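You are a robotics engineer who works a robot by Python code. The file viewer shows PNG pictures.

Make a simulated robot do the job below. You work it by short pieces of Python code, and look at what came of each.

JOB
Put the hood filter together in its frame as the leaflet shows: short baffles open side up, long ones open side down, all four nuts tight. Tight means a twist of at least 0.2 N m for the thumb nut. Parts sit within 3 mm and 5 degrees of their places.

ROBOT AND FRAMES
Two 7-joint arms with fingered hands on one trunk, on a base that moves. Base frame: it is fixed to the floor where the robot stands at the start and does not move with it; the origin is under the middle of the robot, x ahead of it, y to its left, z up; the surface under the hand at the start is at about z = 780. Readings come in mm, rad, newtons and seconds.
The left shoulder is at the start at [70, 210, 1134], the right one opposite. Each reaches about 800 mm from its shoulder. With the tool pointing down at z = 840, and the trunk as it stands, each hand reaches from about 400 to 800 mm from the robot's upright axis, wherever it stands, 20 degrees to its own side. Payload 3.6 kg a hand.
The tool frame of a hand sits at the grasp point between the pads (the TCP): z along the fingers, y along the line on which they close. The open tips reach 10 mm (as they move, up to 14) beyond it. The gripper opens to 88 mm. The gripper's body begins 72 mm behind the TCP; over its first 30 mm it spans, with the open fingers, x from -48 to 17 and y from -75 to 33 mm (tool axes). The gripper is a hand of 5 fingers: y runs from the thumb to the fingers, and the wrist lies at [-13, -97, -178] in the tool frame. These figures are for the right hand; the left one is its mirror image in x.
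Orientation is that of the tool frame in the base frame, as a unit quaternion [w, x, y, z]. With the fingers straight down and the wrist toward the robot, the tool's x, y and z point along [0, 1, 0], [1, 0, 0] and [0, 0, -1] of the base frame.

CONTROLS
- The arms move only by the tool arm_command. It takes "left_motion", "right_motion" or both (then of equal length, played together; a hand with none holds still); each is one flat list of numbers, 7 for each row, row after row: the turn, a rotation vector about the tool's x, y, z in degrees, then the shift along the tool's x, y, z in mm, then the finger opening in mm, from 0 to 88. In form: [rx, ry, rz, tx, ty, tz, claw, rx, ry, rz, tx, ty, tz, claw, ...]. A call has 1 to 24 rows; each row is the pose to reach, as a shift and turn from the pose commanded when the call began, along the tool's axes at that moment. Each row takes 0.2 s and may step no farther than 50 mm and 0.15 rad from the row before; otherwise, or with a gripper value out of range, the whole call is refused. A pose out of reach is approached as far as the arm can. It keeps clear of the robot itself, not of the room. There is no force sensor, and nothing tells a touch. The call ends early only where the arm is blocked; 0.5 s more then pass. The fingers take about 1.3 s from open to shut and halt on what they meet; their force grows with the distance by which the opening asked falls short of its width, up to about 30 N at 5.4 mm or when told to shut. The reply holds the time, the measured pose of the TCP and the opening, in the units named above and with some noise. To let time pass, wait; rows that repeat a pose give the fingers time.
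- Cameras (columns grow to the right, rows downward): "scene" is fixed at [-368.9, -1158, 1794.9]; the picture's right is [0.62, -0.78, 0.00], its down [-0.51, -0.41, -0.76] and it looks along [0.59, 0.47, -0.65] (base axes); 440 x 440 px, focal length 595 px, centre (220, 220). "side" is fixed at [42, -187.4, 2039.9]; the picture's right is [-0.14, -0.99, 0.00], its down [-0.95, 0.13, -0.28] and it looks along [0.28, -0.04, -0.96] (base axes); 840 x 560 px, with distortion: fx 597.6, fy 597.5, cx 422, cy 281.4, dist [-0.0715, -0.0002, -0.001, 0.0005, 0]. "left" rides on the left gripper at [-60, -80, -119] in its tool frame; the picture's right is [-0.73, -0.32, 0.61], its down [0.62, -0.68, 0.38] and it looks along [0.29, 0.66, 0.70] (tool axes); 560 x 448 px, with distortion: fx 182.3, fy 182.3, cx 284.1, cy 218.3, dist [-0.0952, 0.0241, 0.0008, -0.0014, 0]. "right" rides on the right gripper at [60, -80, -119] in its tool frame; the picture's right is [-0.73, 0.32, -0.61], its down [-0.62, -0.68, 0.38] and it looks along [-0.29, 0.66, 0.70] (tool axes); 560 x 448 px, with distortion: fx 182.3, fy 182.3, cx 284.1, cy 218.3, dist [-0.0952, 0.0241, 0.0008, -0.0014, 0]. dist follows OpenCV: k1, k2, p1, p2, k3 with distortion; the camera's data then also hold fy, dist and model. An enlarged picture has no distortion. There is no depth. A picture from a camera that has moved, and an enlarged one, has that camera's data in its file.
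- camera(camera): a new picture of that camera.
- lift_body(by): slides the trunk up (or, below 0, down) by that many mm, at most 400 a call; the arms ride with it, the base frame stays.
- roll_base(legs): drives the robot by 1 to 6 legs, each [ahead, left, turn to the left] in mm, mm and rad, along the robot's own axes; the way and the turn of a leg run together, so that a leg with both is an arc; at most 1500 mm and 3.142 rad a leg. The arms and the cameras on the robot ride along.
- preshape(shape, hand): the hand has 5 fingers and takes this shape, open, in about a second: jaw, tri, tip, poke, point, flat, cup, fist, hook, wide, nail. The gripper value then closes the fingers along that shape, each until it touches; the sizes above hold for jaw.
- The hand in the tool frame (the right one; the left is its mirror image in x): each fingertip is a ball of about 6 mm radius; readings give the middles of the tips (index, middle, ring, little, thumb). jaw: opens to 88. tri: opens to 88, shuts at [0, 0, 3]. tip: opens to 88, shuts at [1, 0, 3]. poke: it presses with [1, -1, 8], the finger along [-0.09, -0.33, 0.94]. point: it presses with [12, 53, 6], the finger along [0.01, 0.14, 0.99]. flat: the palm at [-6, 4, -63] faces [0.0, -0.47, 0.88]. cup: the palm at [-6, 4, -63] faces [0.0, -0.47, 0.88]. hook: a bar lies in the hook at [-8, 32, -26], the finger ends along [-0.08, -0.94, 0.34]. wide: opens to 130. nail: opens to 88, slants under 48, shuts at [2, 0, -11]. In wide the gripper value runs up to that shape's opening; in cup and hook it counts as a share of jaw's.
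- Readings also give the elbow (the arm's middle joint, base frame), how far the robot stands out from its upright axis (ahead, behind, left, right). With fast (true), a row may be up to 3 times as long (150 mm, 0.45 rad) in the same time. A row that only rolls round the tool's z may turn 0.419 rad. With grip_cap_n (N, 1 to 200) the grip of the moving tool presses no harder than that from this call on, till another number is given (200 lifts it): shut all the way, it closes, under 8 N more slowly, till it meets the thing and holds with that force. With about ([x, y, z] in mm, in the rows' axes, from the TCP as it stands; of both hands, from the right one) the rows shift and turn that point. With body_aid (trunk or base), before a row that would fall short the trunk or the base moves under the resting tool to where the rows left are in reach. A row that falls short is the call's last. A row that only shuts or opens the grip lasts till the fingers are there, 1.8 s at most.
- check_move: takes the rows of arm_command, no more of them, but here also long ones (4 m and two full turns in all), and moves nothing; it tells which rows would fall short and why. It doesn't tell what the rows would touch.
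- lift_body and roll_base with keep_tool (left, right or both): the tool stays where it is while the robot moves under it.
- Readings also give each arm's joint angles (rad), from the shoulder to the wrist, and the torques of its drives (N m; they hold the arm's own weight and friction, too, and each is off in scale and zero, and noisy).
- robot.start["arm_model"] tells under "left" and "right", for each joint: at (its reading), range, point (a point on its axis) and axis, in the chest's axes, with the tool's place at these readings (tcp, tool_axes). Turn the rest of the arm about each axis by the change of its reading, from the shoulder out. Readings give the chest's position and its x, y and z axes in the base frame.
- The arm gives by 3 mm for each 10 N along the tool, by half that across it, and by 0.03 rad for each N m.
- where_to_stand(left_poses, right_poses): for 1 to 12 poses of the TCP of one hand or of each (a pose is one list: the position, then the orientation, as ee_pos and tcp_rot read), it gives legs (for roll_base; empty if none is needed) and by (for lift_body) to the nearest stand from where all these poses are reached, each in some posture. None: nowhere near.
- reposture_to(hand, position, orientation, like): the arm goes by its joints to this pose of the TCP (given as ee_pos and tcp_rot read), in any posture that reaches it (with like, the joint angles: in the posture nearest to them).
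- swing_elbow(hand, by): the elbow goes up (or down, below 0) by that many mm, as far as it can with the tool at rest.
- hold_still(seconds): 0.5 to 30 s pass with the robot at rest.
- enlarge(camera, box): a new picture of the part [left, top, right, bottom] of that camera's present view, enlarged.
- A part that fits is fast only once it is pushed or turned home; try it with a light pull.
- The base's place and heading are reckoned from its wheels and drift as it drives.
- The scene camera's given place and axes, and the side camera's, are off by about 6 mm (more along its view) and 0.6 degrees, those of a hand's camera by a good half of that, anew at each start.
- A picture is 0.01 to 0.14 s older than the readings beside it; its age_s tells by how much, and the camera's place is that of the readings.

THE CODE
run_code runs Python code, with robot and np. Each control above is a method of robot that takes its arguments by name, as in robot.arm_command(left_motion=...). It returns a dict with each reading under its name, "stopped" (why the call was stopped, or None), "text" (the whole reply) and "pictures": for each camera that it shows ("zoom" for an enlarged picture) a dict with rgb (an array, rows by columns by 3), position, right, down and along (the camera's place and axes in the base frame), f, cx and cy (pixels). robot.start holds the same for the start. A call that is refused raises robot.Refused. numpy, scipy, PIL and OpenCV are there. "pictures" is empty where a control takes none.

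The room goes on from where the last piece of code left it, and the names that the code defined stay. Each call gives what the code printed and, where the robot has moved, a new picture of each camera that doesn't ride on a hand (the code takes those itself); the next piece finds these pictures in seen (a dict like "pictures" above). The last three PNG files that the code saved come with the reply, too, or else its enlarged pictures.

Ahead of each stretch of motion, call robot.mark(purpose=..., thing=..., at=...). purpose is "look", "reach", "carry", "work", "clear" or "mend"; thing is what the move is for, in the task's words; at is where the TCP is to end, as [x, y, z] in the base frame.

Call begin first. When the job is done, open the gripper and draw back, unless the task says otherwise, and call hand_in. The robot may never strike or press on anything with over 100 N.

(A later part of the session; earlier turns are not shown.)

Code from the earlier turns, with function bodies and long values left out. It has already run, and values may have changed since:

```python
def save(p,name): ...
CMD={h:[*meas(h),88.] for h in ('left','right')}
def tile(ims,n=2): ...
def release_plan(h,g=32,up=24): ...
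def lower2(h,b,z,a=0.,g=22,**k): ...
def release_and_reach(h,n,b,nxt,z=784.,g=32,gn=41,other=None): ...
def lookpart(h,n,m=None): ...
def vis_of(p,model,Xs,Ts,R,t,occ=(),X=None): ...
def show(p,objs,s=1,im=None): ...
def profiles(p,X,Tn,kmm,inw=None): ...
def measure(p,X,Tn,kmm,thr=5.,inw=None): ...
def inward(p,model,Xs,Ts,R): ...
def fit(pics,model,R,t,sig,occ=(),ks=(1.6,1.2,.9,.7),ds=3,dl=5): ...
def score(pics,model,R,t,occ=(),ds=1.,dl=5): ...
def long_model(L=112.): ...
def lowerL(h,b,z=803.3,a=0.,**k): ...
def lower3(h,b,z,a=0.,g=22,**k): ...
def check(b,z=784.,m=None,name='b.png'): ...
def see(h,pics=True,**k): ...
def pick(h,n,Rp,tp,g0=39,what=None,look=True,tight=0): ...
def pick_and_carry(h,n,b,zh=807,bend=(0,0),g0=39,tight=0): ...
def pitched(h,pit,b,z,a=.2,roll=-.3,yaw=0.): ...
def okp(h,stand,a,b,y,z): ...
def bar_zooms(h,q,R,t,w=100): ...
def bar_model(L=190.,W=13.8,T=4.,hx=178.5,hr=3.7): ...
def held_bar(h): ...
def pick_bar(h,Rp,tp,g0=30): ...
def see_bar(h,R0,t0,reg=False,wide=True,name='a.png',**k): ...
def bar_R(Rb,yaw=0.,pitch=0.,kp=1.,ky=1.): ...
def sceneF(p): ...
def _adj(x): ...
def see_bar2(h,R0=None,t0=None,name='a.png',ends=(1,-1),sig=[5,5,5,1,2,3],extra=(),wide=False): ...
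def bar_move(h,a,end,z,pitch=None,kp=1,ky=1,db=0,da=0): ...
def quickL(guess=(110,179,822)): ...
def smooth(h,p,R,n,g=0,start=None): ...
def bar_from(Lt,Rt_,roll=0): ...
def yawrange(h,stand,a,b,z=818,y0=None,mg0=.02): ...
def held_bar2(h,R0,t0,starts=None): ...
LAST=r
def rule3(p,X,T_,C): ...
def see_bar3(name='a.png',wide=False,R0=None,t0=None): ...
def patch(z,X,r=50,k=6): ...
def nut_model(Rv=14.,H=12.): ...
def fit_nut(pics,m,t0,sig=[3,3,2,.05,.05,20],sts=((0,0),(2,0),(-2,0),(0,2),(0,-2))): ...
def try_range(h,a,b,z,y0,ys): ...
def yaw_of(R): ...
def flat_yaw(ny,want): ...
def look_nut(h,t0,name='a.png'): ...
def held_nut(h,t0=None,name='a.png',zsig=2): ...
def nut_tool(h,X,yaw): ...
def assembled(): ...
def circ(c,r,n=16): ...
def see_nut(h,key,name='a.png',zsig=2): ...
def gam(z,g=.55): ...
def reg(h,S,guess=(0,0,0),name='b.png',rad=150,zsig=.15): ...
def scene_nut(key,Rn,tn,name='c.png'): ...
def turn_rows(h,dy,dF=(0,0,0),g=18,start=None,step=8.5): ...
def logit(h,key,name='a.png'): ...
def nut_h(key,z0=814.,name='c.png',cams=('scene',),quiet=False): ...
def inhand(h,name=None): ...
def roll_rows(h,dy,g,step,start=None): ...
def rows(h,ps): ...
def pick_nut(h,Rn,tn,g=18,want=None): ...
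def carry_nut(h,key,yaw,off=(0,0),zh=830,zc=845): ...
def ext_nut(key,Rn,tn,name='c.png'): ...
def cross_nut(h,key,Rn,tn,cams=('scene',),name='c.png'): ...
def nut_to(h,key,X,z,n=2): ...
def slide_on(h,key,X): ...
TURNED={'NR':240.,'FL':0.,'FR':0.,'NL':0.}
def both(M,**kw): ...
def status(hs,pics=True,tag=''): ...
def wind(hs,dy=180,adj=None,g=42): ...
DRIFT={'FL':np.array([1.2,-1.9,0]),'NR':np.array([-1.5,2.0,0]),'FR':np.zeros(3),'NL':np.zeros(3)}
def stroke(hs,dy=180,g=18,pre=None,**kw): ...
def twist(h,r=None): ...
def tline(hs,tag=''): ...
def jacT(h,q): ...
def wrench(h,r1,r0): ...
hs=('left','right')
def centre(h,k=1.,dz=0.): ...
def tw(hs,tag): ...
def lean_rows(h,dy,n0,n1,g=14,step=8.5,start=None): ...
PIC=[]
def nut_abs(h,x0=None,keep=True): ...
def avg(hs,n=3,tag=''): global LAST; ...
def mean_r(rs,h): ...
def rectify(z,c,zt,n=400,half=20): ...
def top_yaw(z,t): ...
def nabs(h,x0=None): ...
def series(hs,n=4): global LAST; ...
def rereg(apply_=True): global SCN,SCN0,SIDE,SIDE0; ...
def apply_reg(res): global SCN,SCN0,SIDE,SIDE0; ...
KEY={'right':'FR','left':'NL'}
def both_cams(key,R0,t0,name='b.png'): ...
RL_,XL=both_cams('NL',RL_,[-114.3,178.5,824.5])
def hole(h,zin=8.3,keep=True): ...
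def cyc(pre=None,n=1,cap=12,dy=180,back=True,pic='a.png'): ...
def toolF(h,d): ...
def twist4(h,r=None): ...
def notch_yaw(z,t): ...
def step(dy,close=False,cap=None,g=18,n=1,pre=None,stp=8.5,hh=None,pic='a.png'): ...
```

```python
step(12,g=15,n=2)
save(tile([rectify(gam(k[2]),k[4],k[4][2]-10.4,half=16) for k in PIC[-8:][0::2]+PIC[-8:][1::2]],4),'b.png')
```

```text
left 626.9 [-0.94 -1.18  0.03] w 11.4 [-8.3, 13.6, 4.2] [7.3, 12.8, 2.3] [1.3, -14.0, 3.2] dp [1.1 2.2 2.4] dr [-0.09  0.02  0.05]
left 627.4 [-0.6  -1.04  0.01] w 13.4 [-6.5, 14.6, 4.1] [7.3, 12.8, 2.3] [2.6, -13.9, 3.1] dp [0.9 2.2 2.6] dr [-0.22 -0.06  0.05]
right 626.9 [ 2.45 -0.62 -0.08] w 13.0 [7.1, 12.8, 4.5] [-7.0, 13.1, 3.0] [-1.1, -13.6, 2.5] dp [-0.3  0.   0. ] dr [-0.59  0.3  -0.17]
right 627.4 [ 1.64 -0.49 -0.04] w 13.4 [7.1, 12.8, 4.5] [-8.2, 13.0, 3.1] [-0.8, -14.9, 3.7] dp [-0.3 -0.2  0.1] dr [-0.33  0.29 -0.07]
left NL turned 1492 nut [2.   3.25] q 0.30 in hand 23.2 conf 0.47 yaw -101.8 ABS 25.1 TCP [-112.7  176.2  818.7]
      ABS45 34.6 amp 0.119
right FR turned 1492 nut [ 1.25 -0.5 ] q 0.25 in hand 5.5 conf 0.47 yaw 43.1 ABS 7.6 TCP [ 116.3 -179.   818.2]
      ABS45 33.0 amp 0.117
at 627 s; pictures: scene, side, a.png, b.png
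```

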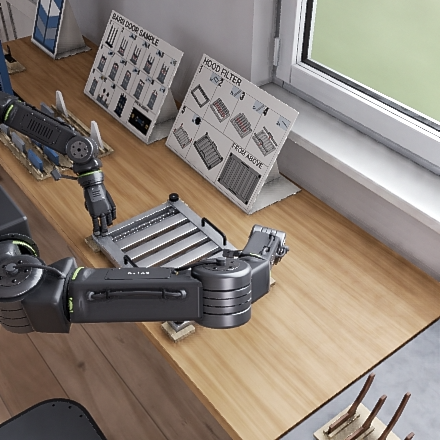

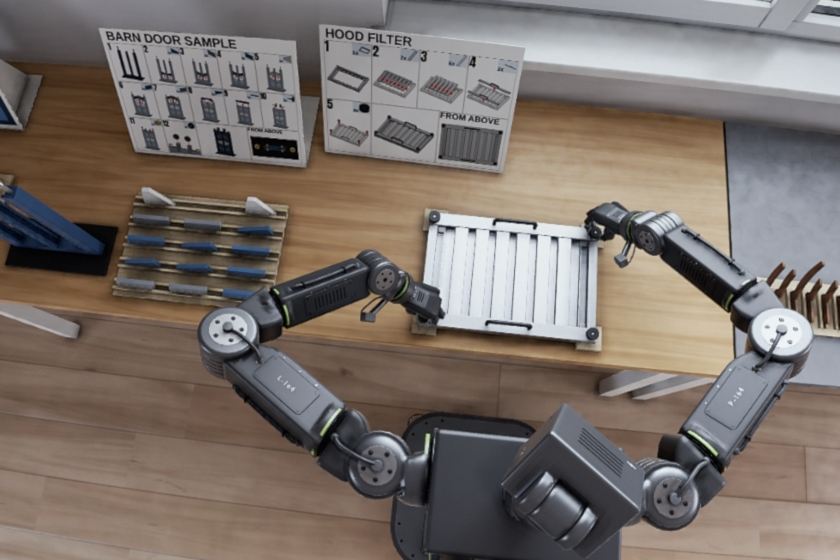

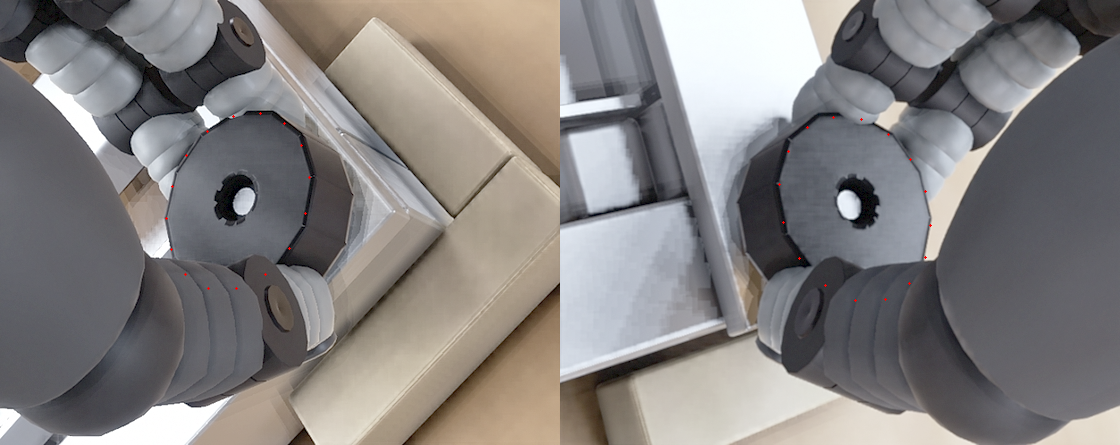

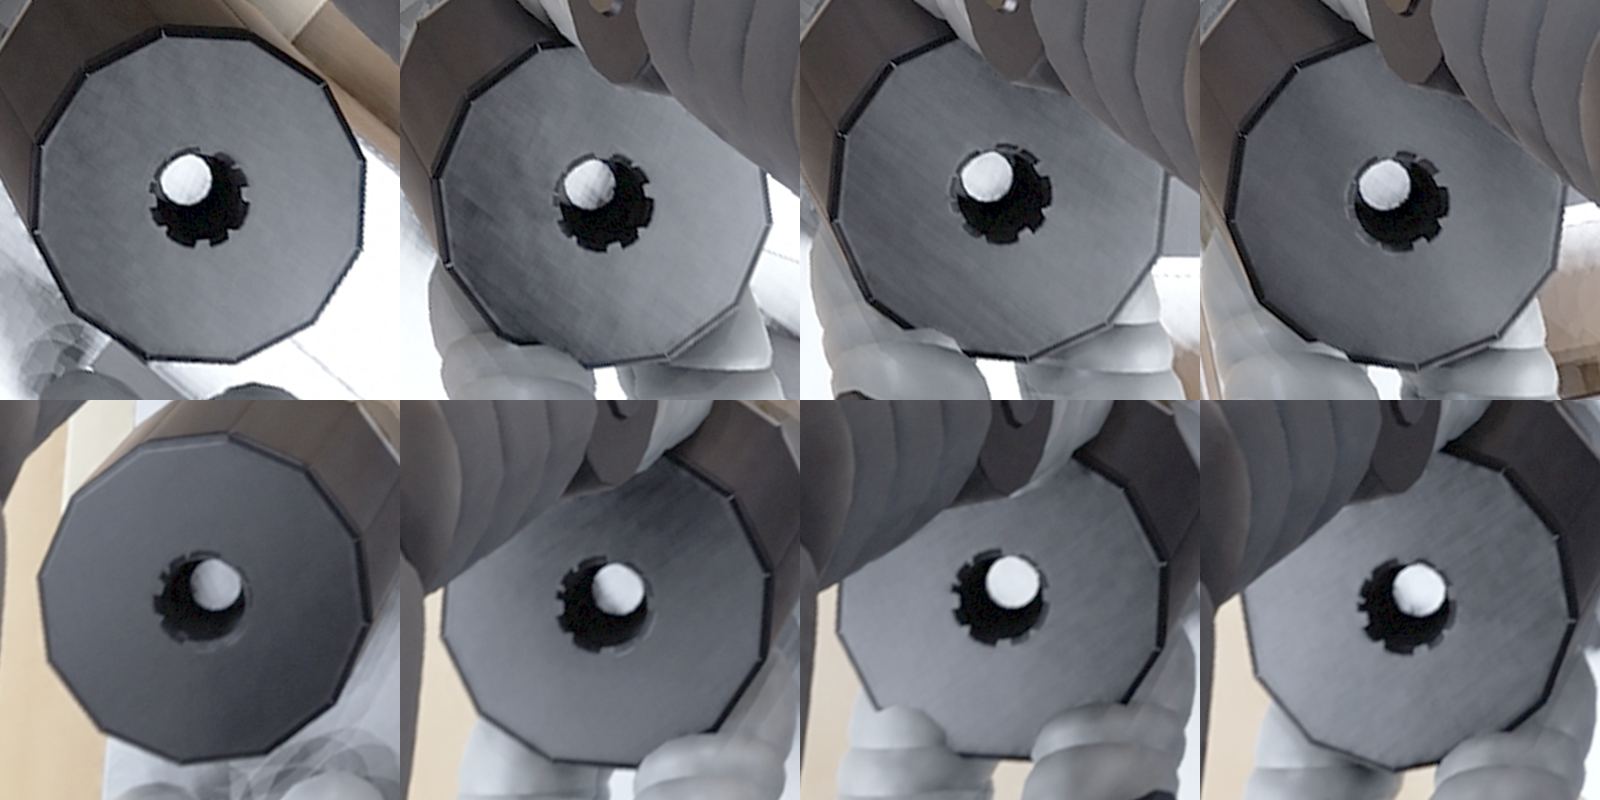

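```python
for i in range(3): step(12,g=15,n=1,pic='a.png')
```

```text
left 629.4 [ 1.16 -2.12  0.04] w 12.2 [-8.3, 13.9, 4.1] [6.3, 13.4, 4.0] [-0.1, -13.9, 3.2] dp [1.8 1.3 2.6] dr [-0.01  0.12 -0.04]
right 629.4 [-0.61 -1.97 -0.04] w 12.0 [7.5, 13.5, 3.6] [-8.2, 13.0, 3.1] [-0.6, -14.8, 3.1] dp [-1.1 -1.7 -2.4] dr [-0.39  0.4   0.33]
left NL turned 1504 nut [2. 4.] q 0.27 in hand 9.3 conf 0.48 yaw -113.6 ABS 27.0 TCP [-112.1  175.8  819.1]
      ABS45 17.0 amp 0.096
right FR turned 1504 nut [ 2.75 -0.25] q 0.22 in hand 9.8 conf 0.46 yaw 30.8 ABS 21.0 TCP [ 115.2 -183.   819.4]
      ABS45 44.7 amp 0.129
left 630.6 [-0.14 -1.2   0.  ] w 12.0 [-8.3, 13.9, 4.1] [7.9, 13.3, 3.8] [-0.1, -13.9, 3.2] dp [1.9 1.1 2.4] dr [0.18 0.16 0.05]
right 630.6 [-1.22 -1.7  -0.01] w 12.6 [7.5, 13.5, 3.6] [-7.3, 13.1, 4.3] [-0.3, -14.7, 2.5] dp [-1.4 -0.7 -2.2] dr [-0.4   0.04  0.22]
left NL turned 1516 nut [2.5  3.25] q 0.25 in hand 3.1 conf 0.48 yaw -125.8 ABS 21.1 TCP [-110.4  175.8  818.7]
      ABS45 4.0 amp 0.079
right FR turned 1516 nut [ 3.25 -1.  ] q 0.23 in hand 5.5 conf 0.43 yaw 18.7 ABS 13.2 TCP [ 116.7 -182.5  819.3]
      ABS45 37.2 amp 0.137
left 631.8 [ 0.22 -1.32  0.01] w 9.8 [-7.1, 12.6, 3.8] [8.3, 11.2, 3.4] [-0.1, -13.9, 3.2] dp [ 2.  -0.5  1. ] dr [0.06 0.07 0.2 ]
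right 631.8 [ 2.65 -3.59 -0.07] w 9.7 [8.8, 13.3, 5.2] [-6.8, 13.4, 4.5] [-1.3, -14.3, 2.6] dp [-3.5  0.1 -0.8] dr [-0.21  0.4   0.22]
left NL turned 1528 nut [1.75 3.75] q 0.25 in hand 0.9 conf 0.44 yaw -137.8 ABS 11.4 TCP [-111.6  174.9  818.2]
      ABS45 39.7 amp 0.076
right FR turned 1528 nut [3.25 0.  ] q 0.26 in hand 19.7 conf 0.43 yaw 6.7 ABS 17.1 TCP [ 116.  -182.8  817.6]
      ABS45 9.4 amp 0.142
at 632 s; pictures: scene, side, a.png
```

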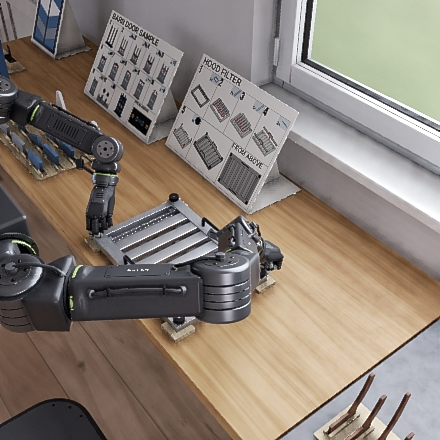

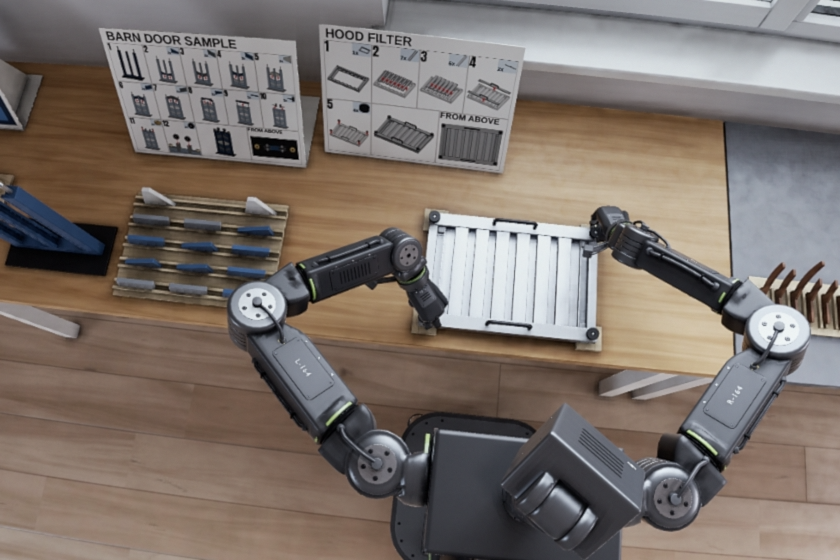

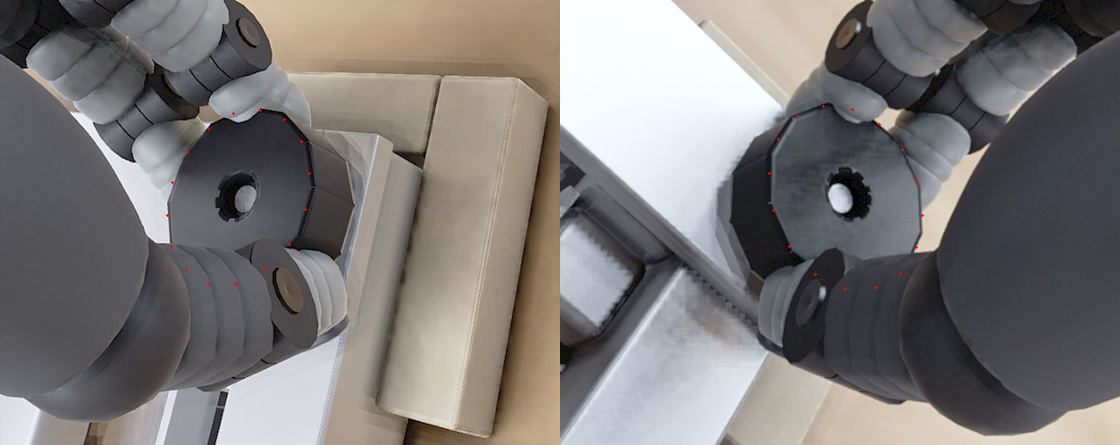

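```python
nut_h('NL',811,name='a.png',cams=('scene','side'));nut_h('FR',811,name='b.png',cams=('scene','side'))
save(tile([gam(PIC[-2][2])['rgb'],gam(PIC[-1][2])['rgb']],2),'c.png')
print(LAST['text'])
```

```text
NL height [-114.3    178.501  811.546] yaw 16.6 [0.236 0.231 0.223 0.221] [811.546 811.627 811.224 811.184] 23 0.1
FR height [ 114.297 -178.499  810.11 ] yaw 4.7 [0.413 0.413 0.413 0.41 ] [810.11  810.25  810.177 810.088] 36 0.18
t: 631.8
left_ee_pos: [322.1, -229.3, 819.0]
left_tcp_rot: [0.001, 0.859, -0.513, -0.002]
left_gripper_width: 9.8
left_shape: tri
left_fingertips: [[-7.1, 12.6, 3.8], [8.3, 11.2, 3.4], [21.7, -5.7, -47.8], [31.3, -5.6, -53.3], [-0.1, -13.9, 3.2]]
left_joint angles: [1.546, 0.927, -1.929, 1.869, 2.135, -1.211, -1.689]
left_joint torques: [11.87, 0.01, 5.54, 0.77, 0.19, -0.02, -0.06]
left_elbow: [286.2, 50.8, 1100.9]
right_ee_pos: [456.4, -633.4, 819.4]
right_tcp_rot: [-0.001, 0.749, 0.662, 0.003]
right_gripper_width: 9.7
right_shape: tri
right_fingertips: [[8.8, 13.3, 5.2], [-6.8, 13.4, 4.5], [-20.3, -6.3, -47.5], [-31.2, -7.7, -53.1], [-1.3, -14.3, 2.6]]
right_joint angles: [1.665, 0.719, -2.087, 1.642, 0.935, -0.737, 1.203]
right_joint torques: [10.41, -1.96, 2.87, 0.23, 0.35, 0.39, -0.04]
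right_elbow: [127.1, -768.2, 1127.5]
left joints allow a turn about the tool's z of: [2.094, -2.094]
right joints allow a turn about the tool's z of: [1.745, -0.349]
trunk travel left (down, up): [-646.0, 294.0]
robot x, y, heading: [-88.5, -309.8, -0.245]
stands out: [649.0, 267.0, 512.0, 471.0]
chest position: [-82.3, -312.5, 1116.0]
chest axes: [[0.9709, -0.2395, -0.0026], [0.2395, 0.9709, 0.0001], [0.0025, -0.0008, 1.0]]
at 632 s; pictures: a.png, b.png, c.png
```

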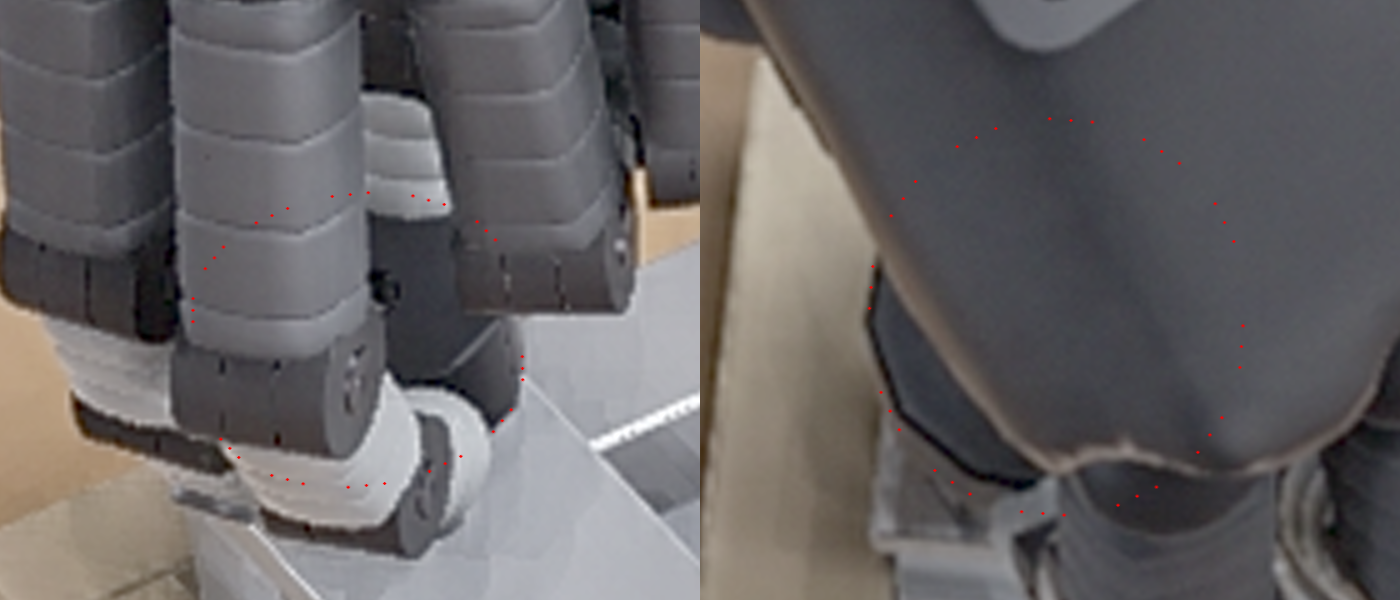

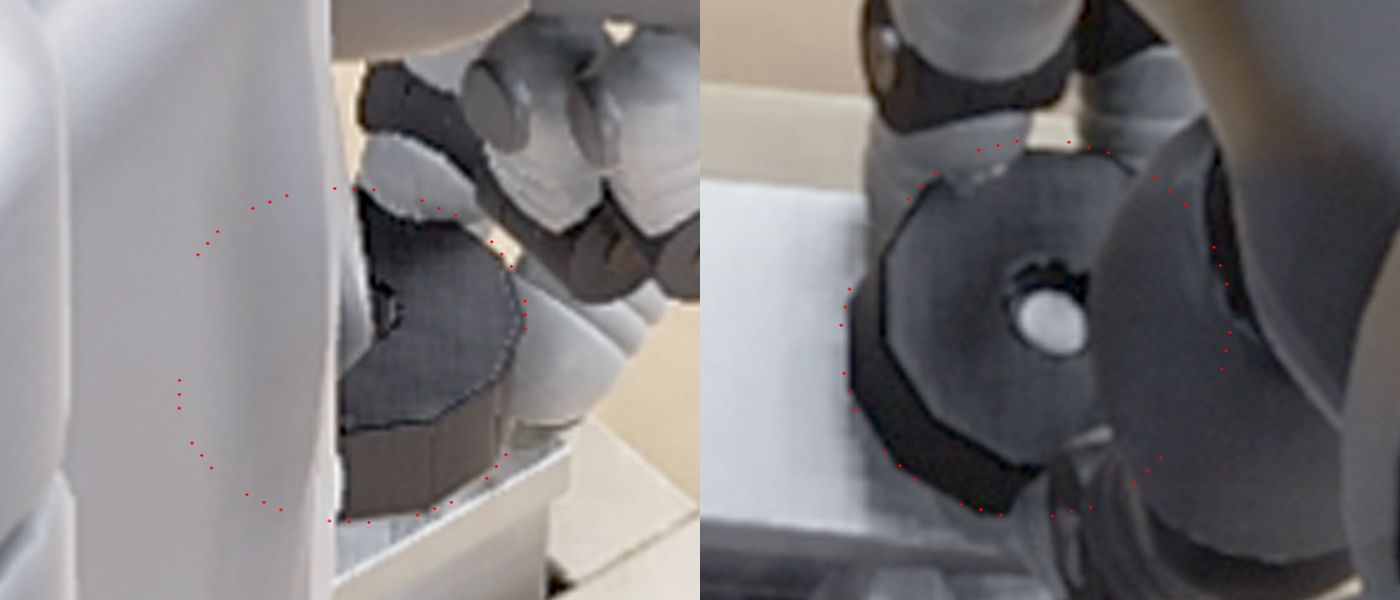

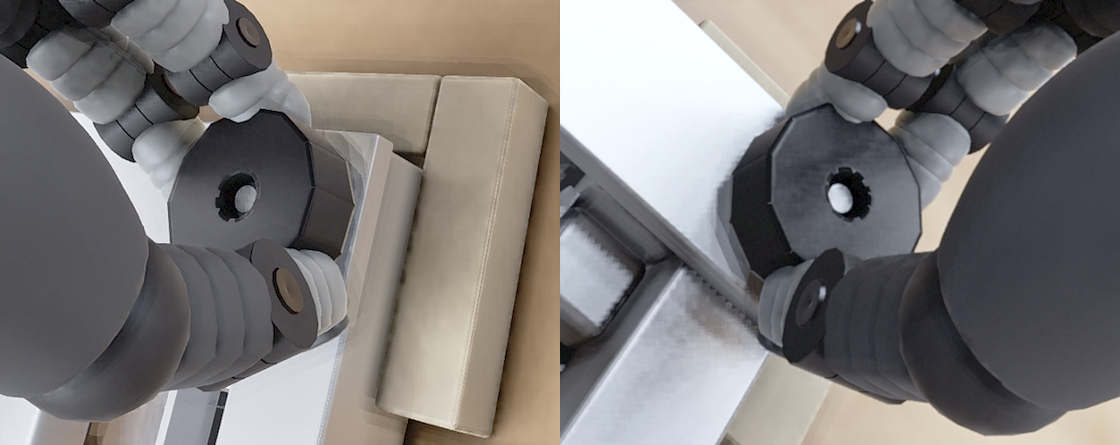

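```python
M={}
for h,d in (('left',[.8,0,-2.8]),('right',[1.,-.5,-2.8])):
    p0,R0,_=CMD[h];p1=p0+R0@d;M[h]=[(p0,R0,32),(p1,R0,32),(p1,R0,18),(p1,R0,18)]+turn_rows(h,-15,DRIFT[KEY[h]]*15/180,g=18,start=(p1,R0,18));TURNED[KEY[h]]+=15
both(M,grip_cap_n=12);series(hs,2)
for h in hs: print(h,LAST[h+'_fingertips'][2:4])
o=[hole(h,10.5) for h in hs];save(tile([k[1] for k in o],2),'a.png')
```

```text
left 636.5 [0.11 1.24 0.04] w 18.5 [-7.3, 15.3, 3.0] [7.6, 17.2, 2.9] [-1.7, -15.1, 2.3] dp [-0.1  0.4  2.9] dr [ 0.27 -0.12  0.02]
left 637.0 [0.4  0.95 0.08] w 18.9 [-7.8, 15.1, 4.7] [7.6, 17.2, 2.9] [-1.7, -15.1, 2.3] dp [-0.1  0.5  2.8] dr [ 0.27 -0.12  0.02]
right 636.5 [0.49 0.77 0.02] w 20.0 [6.6, 15.8, 3.0] [-7.0, 16.2, 2.8] [-0.4, -15.9, 2.0] dp [-1.6 -0.2  1.8] dr [-0.11  0.18 -0.08]
right 637.0 [ 0.61  0.87 -0.01] w 20.1 [6.6, 15.8, 3.0] [-8.0, 15.4, 3.2] [-0.4, -15.9, 2.0] dp [-1.7 -0.3  1.9] dr [-0.11  0.18 -0.08]
left [[20.8, -4.7, -54.3], [31.1, -5.3, -57.7]]
right [[-20.6, -3.6, -54.9], [-31.5, -3.7, -58.7]]
left NL turned 1543 nut [3.25 4.  ] q 0.28 in hand 21.1 conf 0.53 yaw -152.7 ABS 6.2 TCP [-112.2  175.3  822.1]
right FR turned 1543 nut [1.5 2. ] q 0.25 in hand 18.4 conf 0.52 yaw -8.0 ABS 3.6 TCP [ 114.4 -181.   820.9]
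at 637 s; pictures: scene, side, a.png
```

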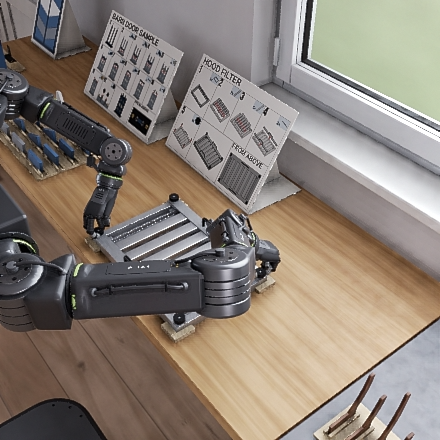

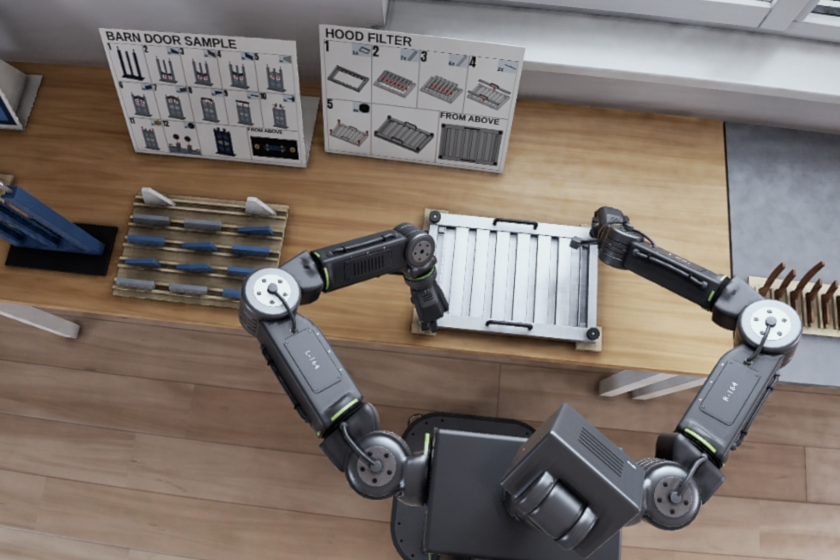

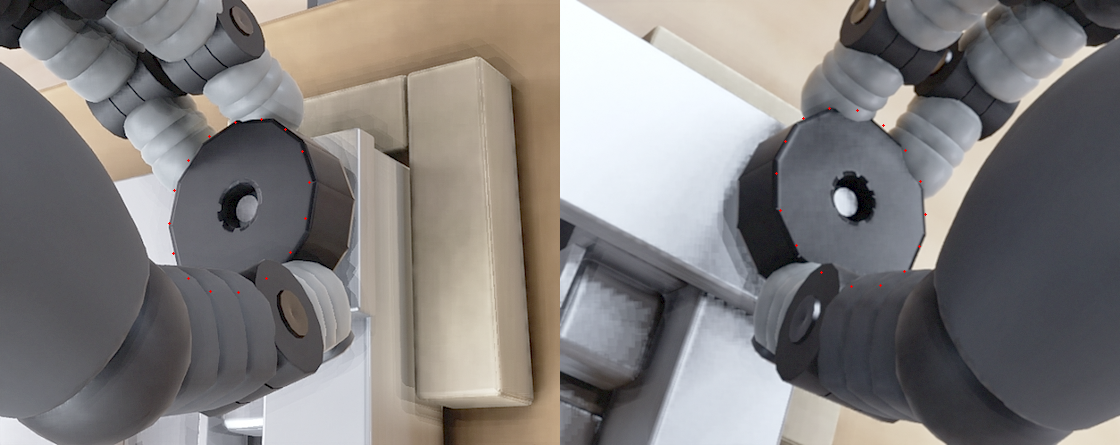

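```python
def step(dy,close=False,cap=None,g=18,n=1,pre=None,stp=8.5,hh=None,pic='a.png',zin=10.5):
    hh=hh or hs;M={}
    for h in hh:
        p0,R0,_=CMD[h];d=dy[h] if isinstance(dy,dict) else dy
        if pre and h in pre: p0=p0+R0@np.array(pre[h],float)
        M[h]=([(p0,R0,CMD[h][2])] if pre else [])+([(p0,R0,g)] if close else [])+turn_rows(h,-d,DRIFT[KEY[h]]*d/180,g=g,start=(p0,R0,g),step=stp);TURNED[KEY[h]]+=d
    both(M,**({'grip_cap_n':cap} if cap else {}));series(hh,n);o=[]
    for h in hh:
        o.append(hole(h,zin));k=PIC[-1];nn,a=notch_yaw(k[2],k[4]);print('      ABS45 %.1f amp %.3f'%((k[5]-nn)%45,a),'ring',LAST[h+'_fingertips'][2])
    if pic: save(tile([k[1] for k in o],len(o)),pic)
step(14,n=2);step(14,n=2,pic='b.png')
```

```text
left 638.0 [1.23 0.95 0.05] w 19.3 [-7.2, 15.9, 4.3] [7.6, 17.2, 2.9] [-2.1, -15.9, 3.2] dp [ 1.3 -0.7  1.3] dr [ 0.02  0.05 -0.01]
left 638.6 [1.44 0.61 0.07] w 18.6 [-7.9, 16.1, 4.8] [7.4, 17.2, 2.6] [-1.0, -16.4, 3.2] dp [ 1.3 -0.6  1.2] dr [ 0.02 -0.11 -0.17]
right 638.0 [ 1.35 -0.32  0.01] w 20.2 [7.5, 16.3, 3.0] [-8.4, 16.1, 3.4] [-0.4, -15.9, 2.0] dp [-1.5  0.2  1.8] dr [-0.03  0.35 -0.1 ]
right 638.6 [ 1.36 -0.56  0.02] w 19.3 [7.0, 16.4, 3.4] [-8.4, 16.1, 3.4] [-0.4, -15.9, 2.0] dp [-1.6 -0.   1.7] dr [-0.08  0.19 -0.2 ]
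left NL turned 1557 nut [3.5 3. ] q 0.24 in hand 9.6 conf 0.49 yaw -166.5 ABS 3.9 TCP [-111.4  174.7  823.3]
      ABS45 23.8 amp 0.063 ring [21.6, -4.3, -55.2]
right FR turned 1557 nut [1.5 1.5] q 0.25 in hand 16.9 conf 0.50 yaw -21.9 ABS 21.1 TCP [ 113.3 -182.4  819.9]
      ABS45 14.6 amp 0.105 ring [-20.6, -3.6, -54.9]
left 639.8 [-1.81  1.34  0.07] w 19.1 [-7.9, 16.1, 4.8] [8.5, 14.6, 2.9] [0.8, -16.1, 1.5] dp [ 1.5 -0.4  1.4] dr [-0.05  0.1  -0.11]
left 640.3 [-0.55  1.    0.08] w 17.8 [-7.7, 16.8, 4.1] [7.3, 15.9, 3.1] [0.0, -15.6, 2.6] dp [ 1.8 -0.3  1.1] dr [-0.05  0.1  -0.11]
right 639.8 [0.21 1.48 0.02] w 20.0 [7.0, 16.4, 3.4] [-8.4, 16.1, 3.4] [-0.4, -15.9, 2.0] dp [-2.3  0.4  1.2] dr [ 0.07  0.24 -0.23]
right 640.3 [0.02 1.26 0.02] w 20.0 [7.0, 16.4, 3.4] [-8.4, 16.1, 3.4] [-0.4, -15.9, 2.0] dp [-2.2  0.3  1.2] dr [ 0.1   0.13 -0.33]
left NL turned 1571 nut [1.   2.25] q 0.25 in hand 27.0 conf 0.40 yaw 179.5 ABS 2.6 TCP [-112.2  174.9  823.6]
      ABS45 24.8 amp 0.058 ring [21.1, -3.4, -54.4]
right FR turned 1571 nut [1.75 1.5 ] q 0.25 in hand 14.9 conf 0.47 yaw -35.7 ABS 9.5 TCP [ 113.5 -181.7  819.9]
      ABS45 19.0 amp 0.106 ring [-20.6, -3.6, -54.9]
at 640 s; pictures: scene, side, a.png, b.png
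```

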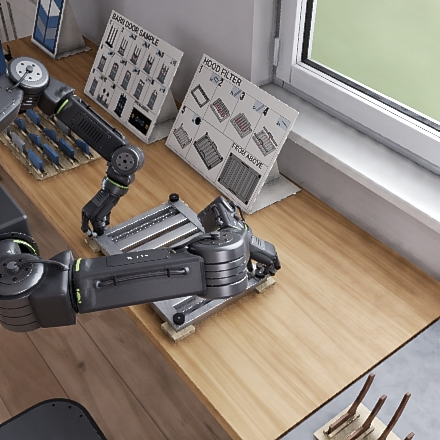

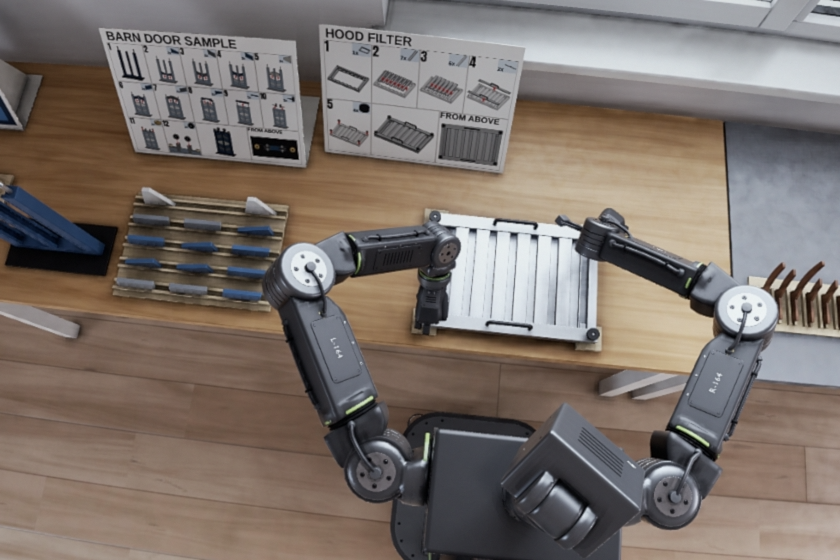

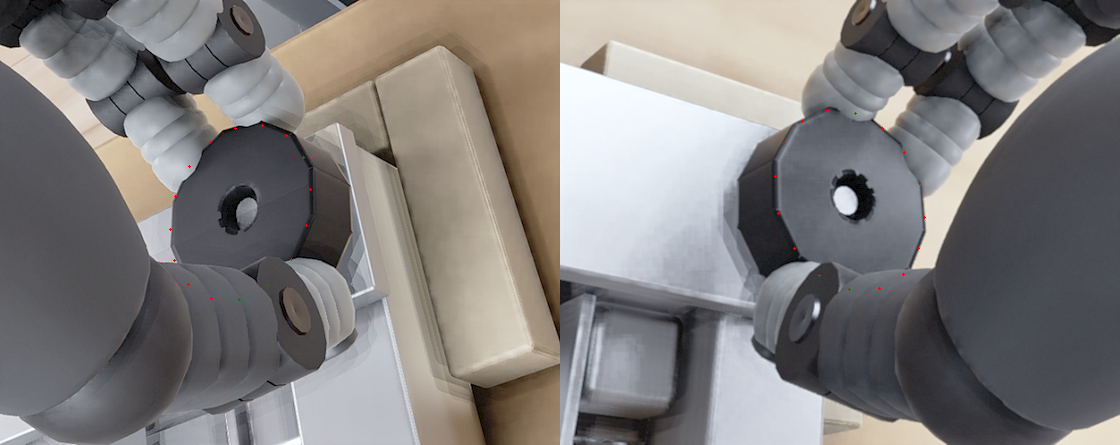

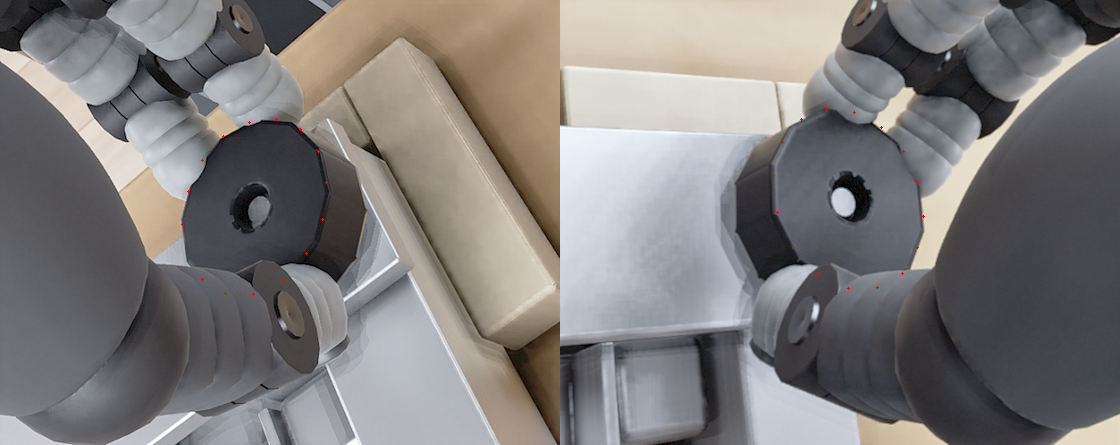

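```python
step(14,close=True,cap=22,g=14,n=2)
```

```text
left 641.8 [-1.85  1.09  0.08] w 16.6 [-7.7, 15.8, 4.1] [9.2, 15.0, 3.0] [-1.8, -15.1, 2.4] dp [ 2.3 -1.4  2.2] dr [ 0.07 -0.14 -0.09]
left 642.3 [-1.02  1.59  0.07] w 16.5 [-9.2, 14.4, 3.5] [6.6, 15.9, 2.6] [-0.7, -14.8, 3.0] dp [ 2.3 -1.4  2.3] dr [ 0.23 -0.18 -0.09]
right 641.8 [0.1  1.81 0.09] w 16.8 [6.6, 16.0, 2.7] [-6.6, 15.5, 2.5] [-2.2, -14.4, 2.4] dp [-1.7  0.7  1.3] dr [ 0.44  0.31 -0.19]
right 642.3 [0.29 1.76 0.08] w 16.5 [6.6, 16.0, 2.7] [-7.7, 14.8, 2.6] [-2.1, -15.7, 2.3] dp [-1.7  0.8  1.3] dr [ 0.44  0.31 -0.08]
left NL turned 1585 nut [1.  1.5] q 0.23 in hand 18.8 conf 0.38 yaw 165.4 ABS 26.6 TCP [-114.3  173.7  821.3]
      ABS45 6.6 amp 0.049 ring [21.0, -3.8, -55.4]
right FR turned 1585 nut [2.25 1.  ] q 0.21 in hand 13.1 conf 0.50 yaw -49.9 ABS 27.0 TCP [ 114.  -182.2  820.3]
      ABS45 7.1 amp 0.074 ring [-20.6, -3.6, -54.9]
at 642 s; pictures: scene, side, a.png
```

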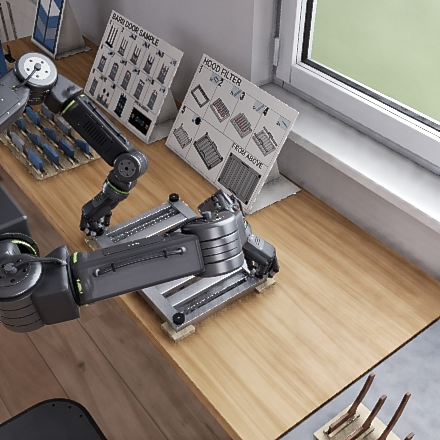

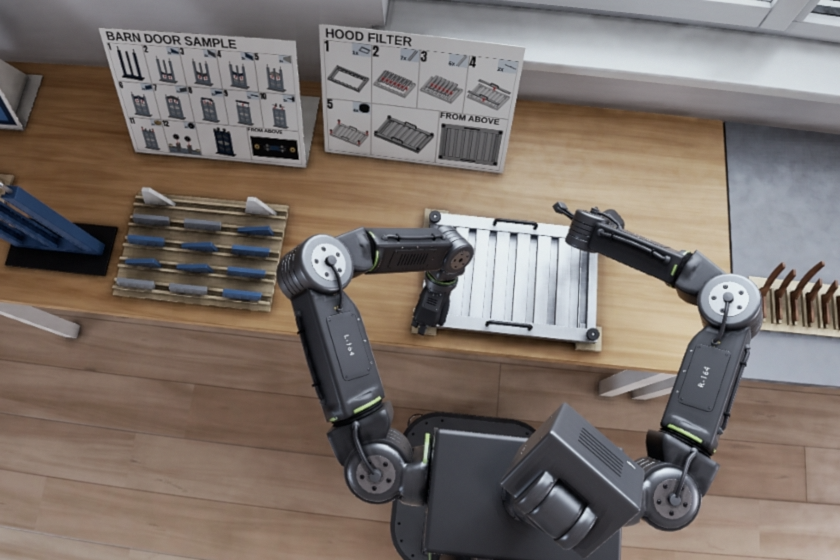

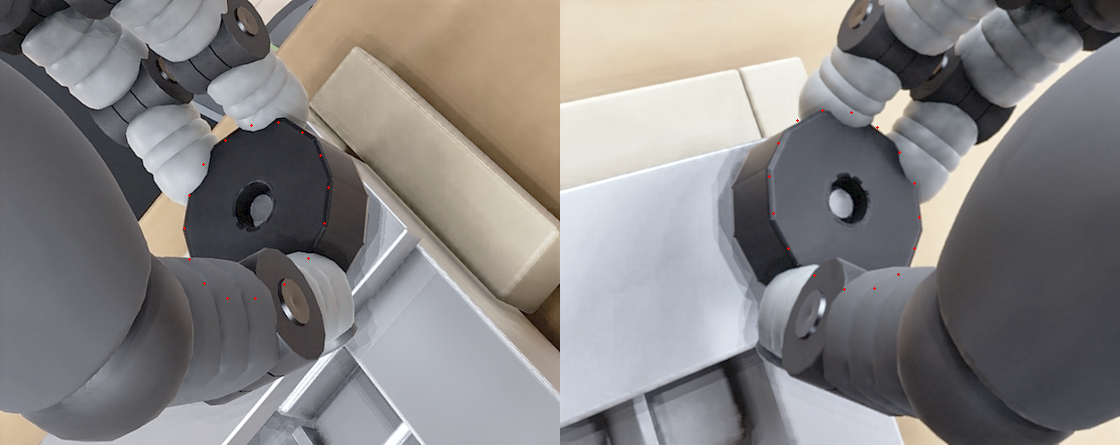

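```python
step(8,g=14,n=3);step(8,g=14,n=3,pic='b.png')
```

```text
left 643.1 [0.08 0.97 0.19] w 16.6 [-8.3, 14.9, 3.4] [6.6, 15.9, 2.6] [-1.0, -15.5, 3.0] dp [ 2.1 -1.5  2.3] dr [ 0.05 -0.16 -0.08]
left 643.7 [0.1  1.02 0.09] w 16.3 [-8.3, 14.9, 3.4] [6.6, 15.9, 2.6] [-1.0, -15.5, 3.0] dp [ 2.4 -1.6  2.2] dr [ 0.05 -0.16 -0.08]
left 644.2 [0.32 1.06 0.15] w 16.3 [-8.3, 14.9, 3.4] [6.6, 15.9, 2.6] [-1.0, -15.5, 3.0] dp [ 2.4 -1.6  2.2] dr [ 0.05 -0.16 -0.08]
right 643.1 [-0.24  1.03  0.09] w 17.1 [7.9, 15.1, 3.5] [-7.7, 14.8, 2.6] [-2.1, -15.7, 2.3] dp [-1.8  1.1  1.2] dr [-0.    0.31 -0.14]
right 643.7 [0.36 0.44 0.08] w 16.6 [7.9, 15.1, 3.5] [-7.7, 14.8, 2.6] [-2.1, -15.7, 2.3] dp [-2.6  0.6  1.3] dr [ 0.11  0.33 -0.03]
right 644.2 [1.49 0.27 0.13] w 16.3 [7.9, 15.1, 3.5] [-6.6, 15.7, 3.5] [-0.7, -16.5, 3.3] dp [-2.8  0.5  1.2] dr [ 0.11  0.33 -0.14]
left NL turned 1593 nut [1. 2.] q 0.22 in hand 17.8 conf 0.43 yaw 157.3 ABS 19.5 TCP [-113.8  174.6  822.1]
      ABS45 42.4 amp 0.059 ring [21.0, -3.8, -55.4]
right FR turned 1593 nut [3. 1.] q 0.23 in hand 11.8 conf 0.48 yaw -58.0 ABS 20.2 TCP [ 113.  -182.6  820.4]
      ABS45 1.7 amp 0.071 ring [-20.6, -3.6, -54.9]
left 645.9 [ 1.24 -0.09  0.08] w 17.2 [-8.8, 14.8, 3.1] [6.2, 15.3, 2.5] [-1.4, -15.7, 3.2] dp [ 0.5 -1.   2.1] dr [-0.12 -0.13 -0.03]
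left 646.4 [ 1.41 -0.1   0.12] w 16.7 [-7.5, 15.2, 3.3] [6.2, 15.3, 2.5] [0.5, -14.9, 3.3] dp [ 0.6 -0.9  2. ] dr [-0.12 -0.13 -0.03]
left 646.9 [1.81 0.03 0.12] w 16.5 [-6.8, 15.5, 4.3] [7.1, 15.5, 3.3] [0.5, -14.9, 3.3] dp [ 0.4 -0.9  2. ] dr [-0.12 -0.13 -0.03]
right 645.9 [0.79 0.01 0.1 ] w 16.6 [7.9, 15.1, 3.5] [-6.6, 15.7, 3.5] [-0.4, -16.2, 2.1] dp [-2.2  0.6  0.7] dr [ 0.16  0.09 -0.28]
right 646.4 [ 0.47 -0.04  0.12] w 16.7 [8.4, 16.3, 2.8] [-6.6, 15.7, 3.5] [-0.4, -16.2, 2.1] dp [-2.1  0.6  0.6] dr [ 0.15  0.21 -0.28]
right 646.9 [ 0.3  -0.43  0.14] w 16.7 [8.4, 16.3, 2.8] [-6.6, 15.7, 3.5] [-0.4, -16.2, 2.1] dp [-2.1  0.6  0.6] dr [ 0.15  0.21 -0.28]
left NL turned 1601 nut [3.   2.25] q 0.21 in hand 12.7 conf 0.35 yaw 149.2 ABS 16.5 TCP [-112.3  174.7  822.3]
      ABS45 21.3 amp 0.044 ring [21.0, -3.8, -55.4]
right FR turned 1601 nut [3.75 1.  ] q 0.23 in hand 11.9 conf 0.52 yaw -65.7 ABS 12.4 TCP [ 114.8 -180.2  820.2]
      ABS45 36.3 amp 0.064 ring [-20.6, -3.6, -54.9]
at 647 s; pictures: scene, side, a.png, b.png
```

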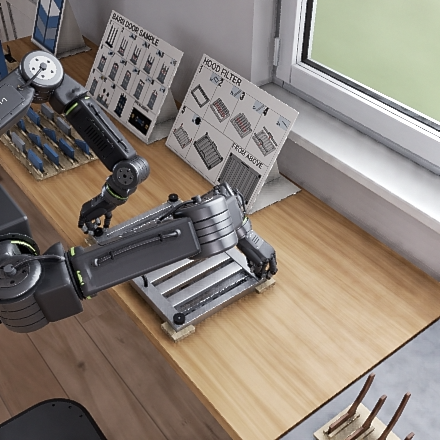

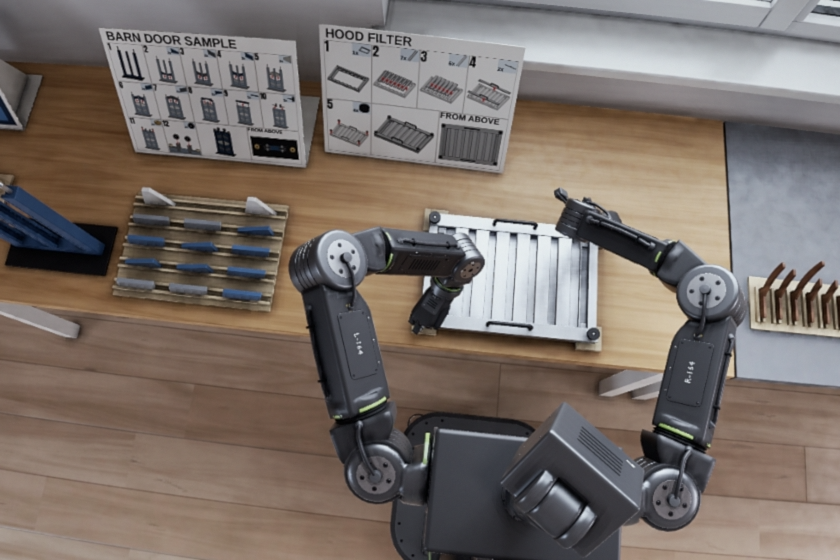

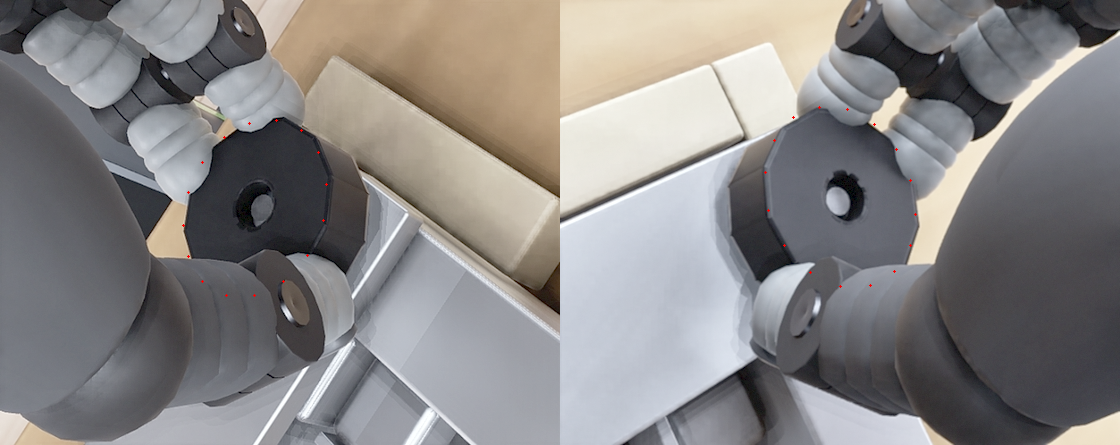

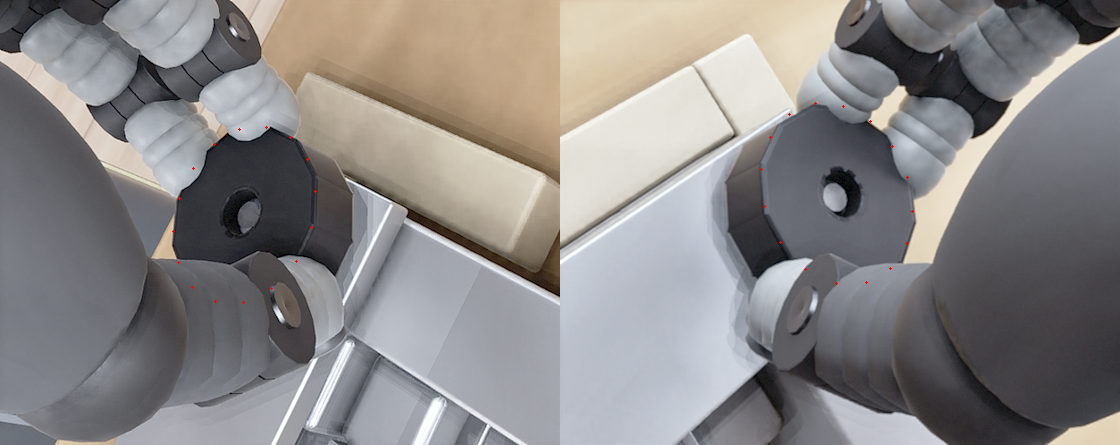

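```python
step(16,g=13,cap=28,n=3,pre={'left':[1.5,0,1.2],'right':[.8,0,0]})
```

```text
left 648.3 [ 4.03 -1.75  0.07] w 16.0 [-8.7, 14.8, 3.3] [6.7, 16.0, 3.1] [-0.5, -14.6, 2.1] dp [ 0.4 -2.2  1.6] dr [ 0.27 -0.02  0.07]
left 648.9 [ 4.36 -1.46  0.07] w 16.1 [-8.7, 14.8, 3.3] [6.7, 16.0, 3.1] [-0.5, -14.6, 2.1] dp [ 0.2 -2.1  1.6] dr [ 0.27 -0.02  0.07]
left 649.4 [ 4.4  -1.6   0.06] w 16.1 [-8.7, 14.8, 3.3] [6.7, 16.0, 3.1] [-0.5, -14.6, 2.1] dp [ 0.2 -2.1  1.7] dr [ 0.27 -0.02  0.19]
right 648.3 [0.62 0.59 0.2 ] w 16.3 [9.4, 15.2, 3.0] [-9.0, 15.2, 3.0] [-1.8, -14.7, 2.3] dp [-1.1 -0.4 -0.9] dr [ 0.28 -0.17 -0.34]
right 648.9 [0.06 1.03 0.14] w 16.8 [8.7, 15.8, 2.9] [-9.2, 14.4, 3.3] [-0.4, -15.5, 2.5] dp [-1.  -0.5 -1.1] dr [ 0.28 -0.17 -0.45]
right 649.4 [-0.64  0.59  0.12] w 16.2 [9.4, 14.4, 3.6] [-8.3, 15.3, 3.2] [5.9, -13.3, 2.4] dp [-0.6 -0.2 -1.3] dr [ 0.17 -0.17 -0.22]
left NL turned 1617 nut [2.75 3.75] q 0.20 in hand 13.2 conf 0.44 yaw 133.2 ABS 30.0 TCP [-113.6  174.   821.1]
      ABS45 40.6 amp 0.055 ring [21.0, -3.8, -55.4]
right FR turned 1617 nut [1.25 1.5 ] q 0.21 in hand 5.4 conf 0.50 yaw -82.1 ABS 2.6 TCP [ 114.4 -180.4  820.7]
      ABS45 26.3 amp 0.058 ring [-20.6, -3.6, -54.9]
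at 652 s; pictures: scene, side, a.png
```

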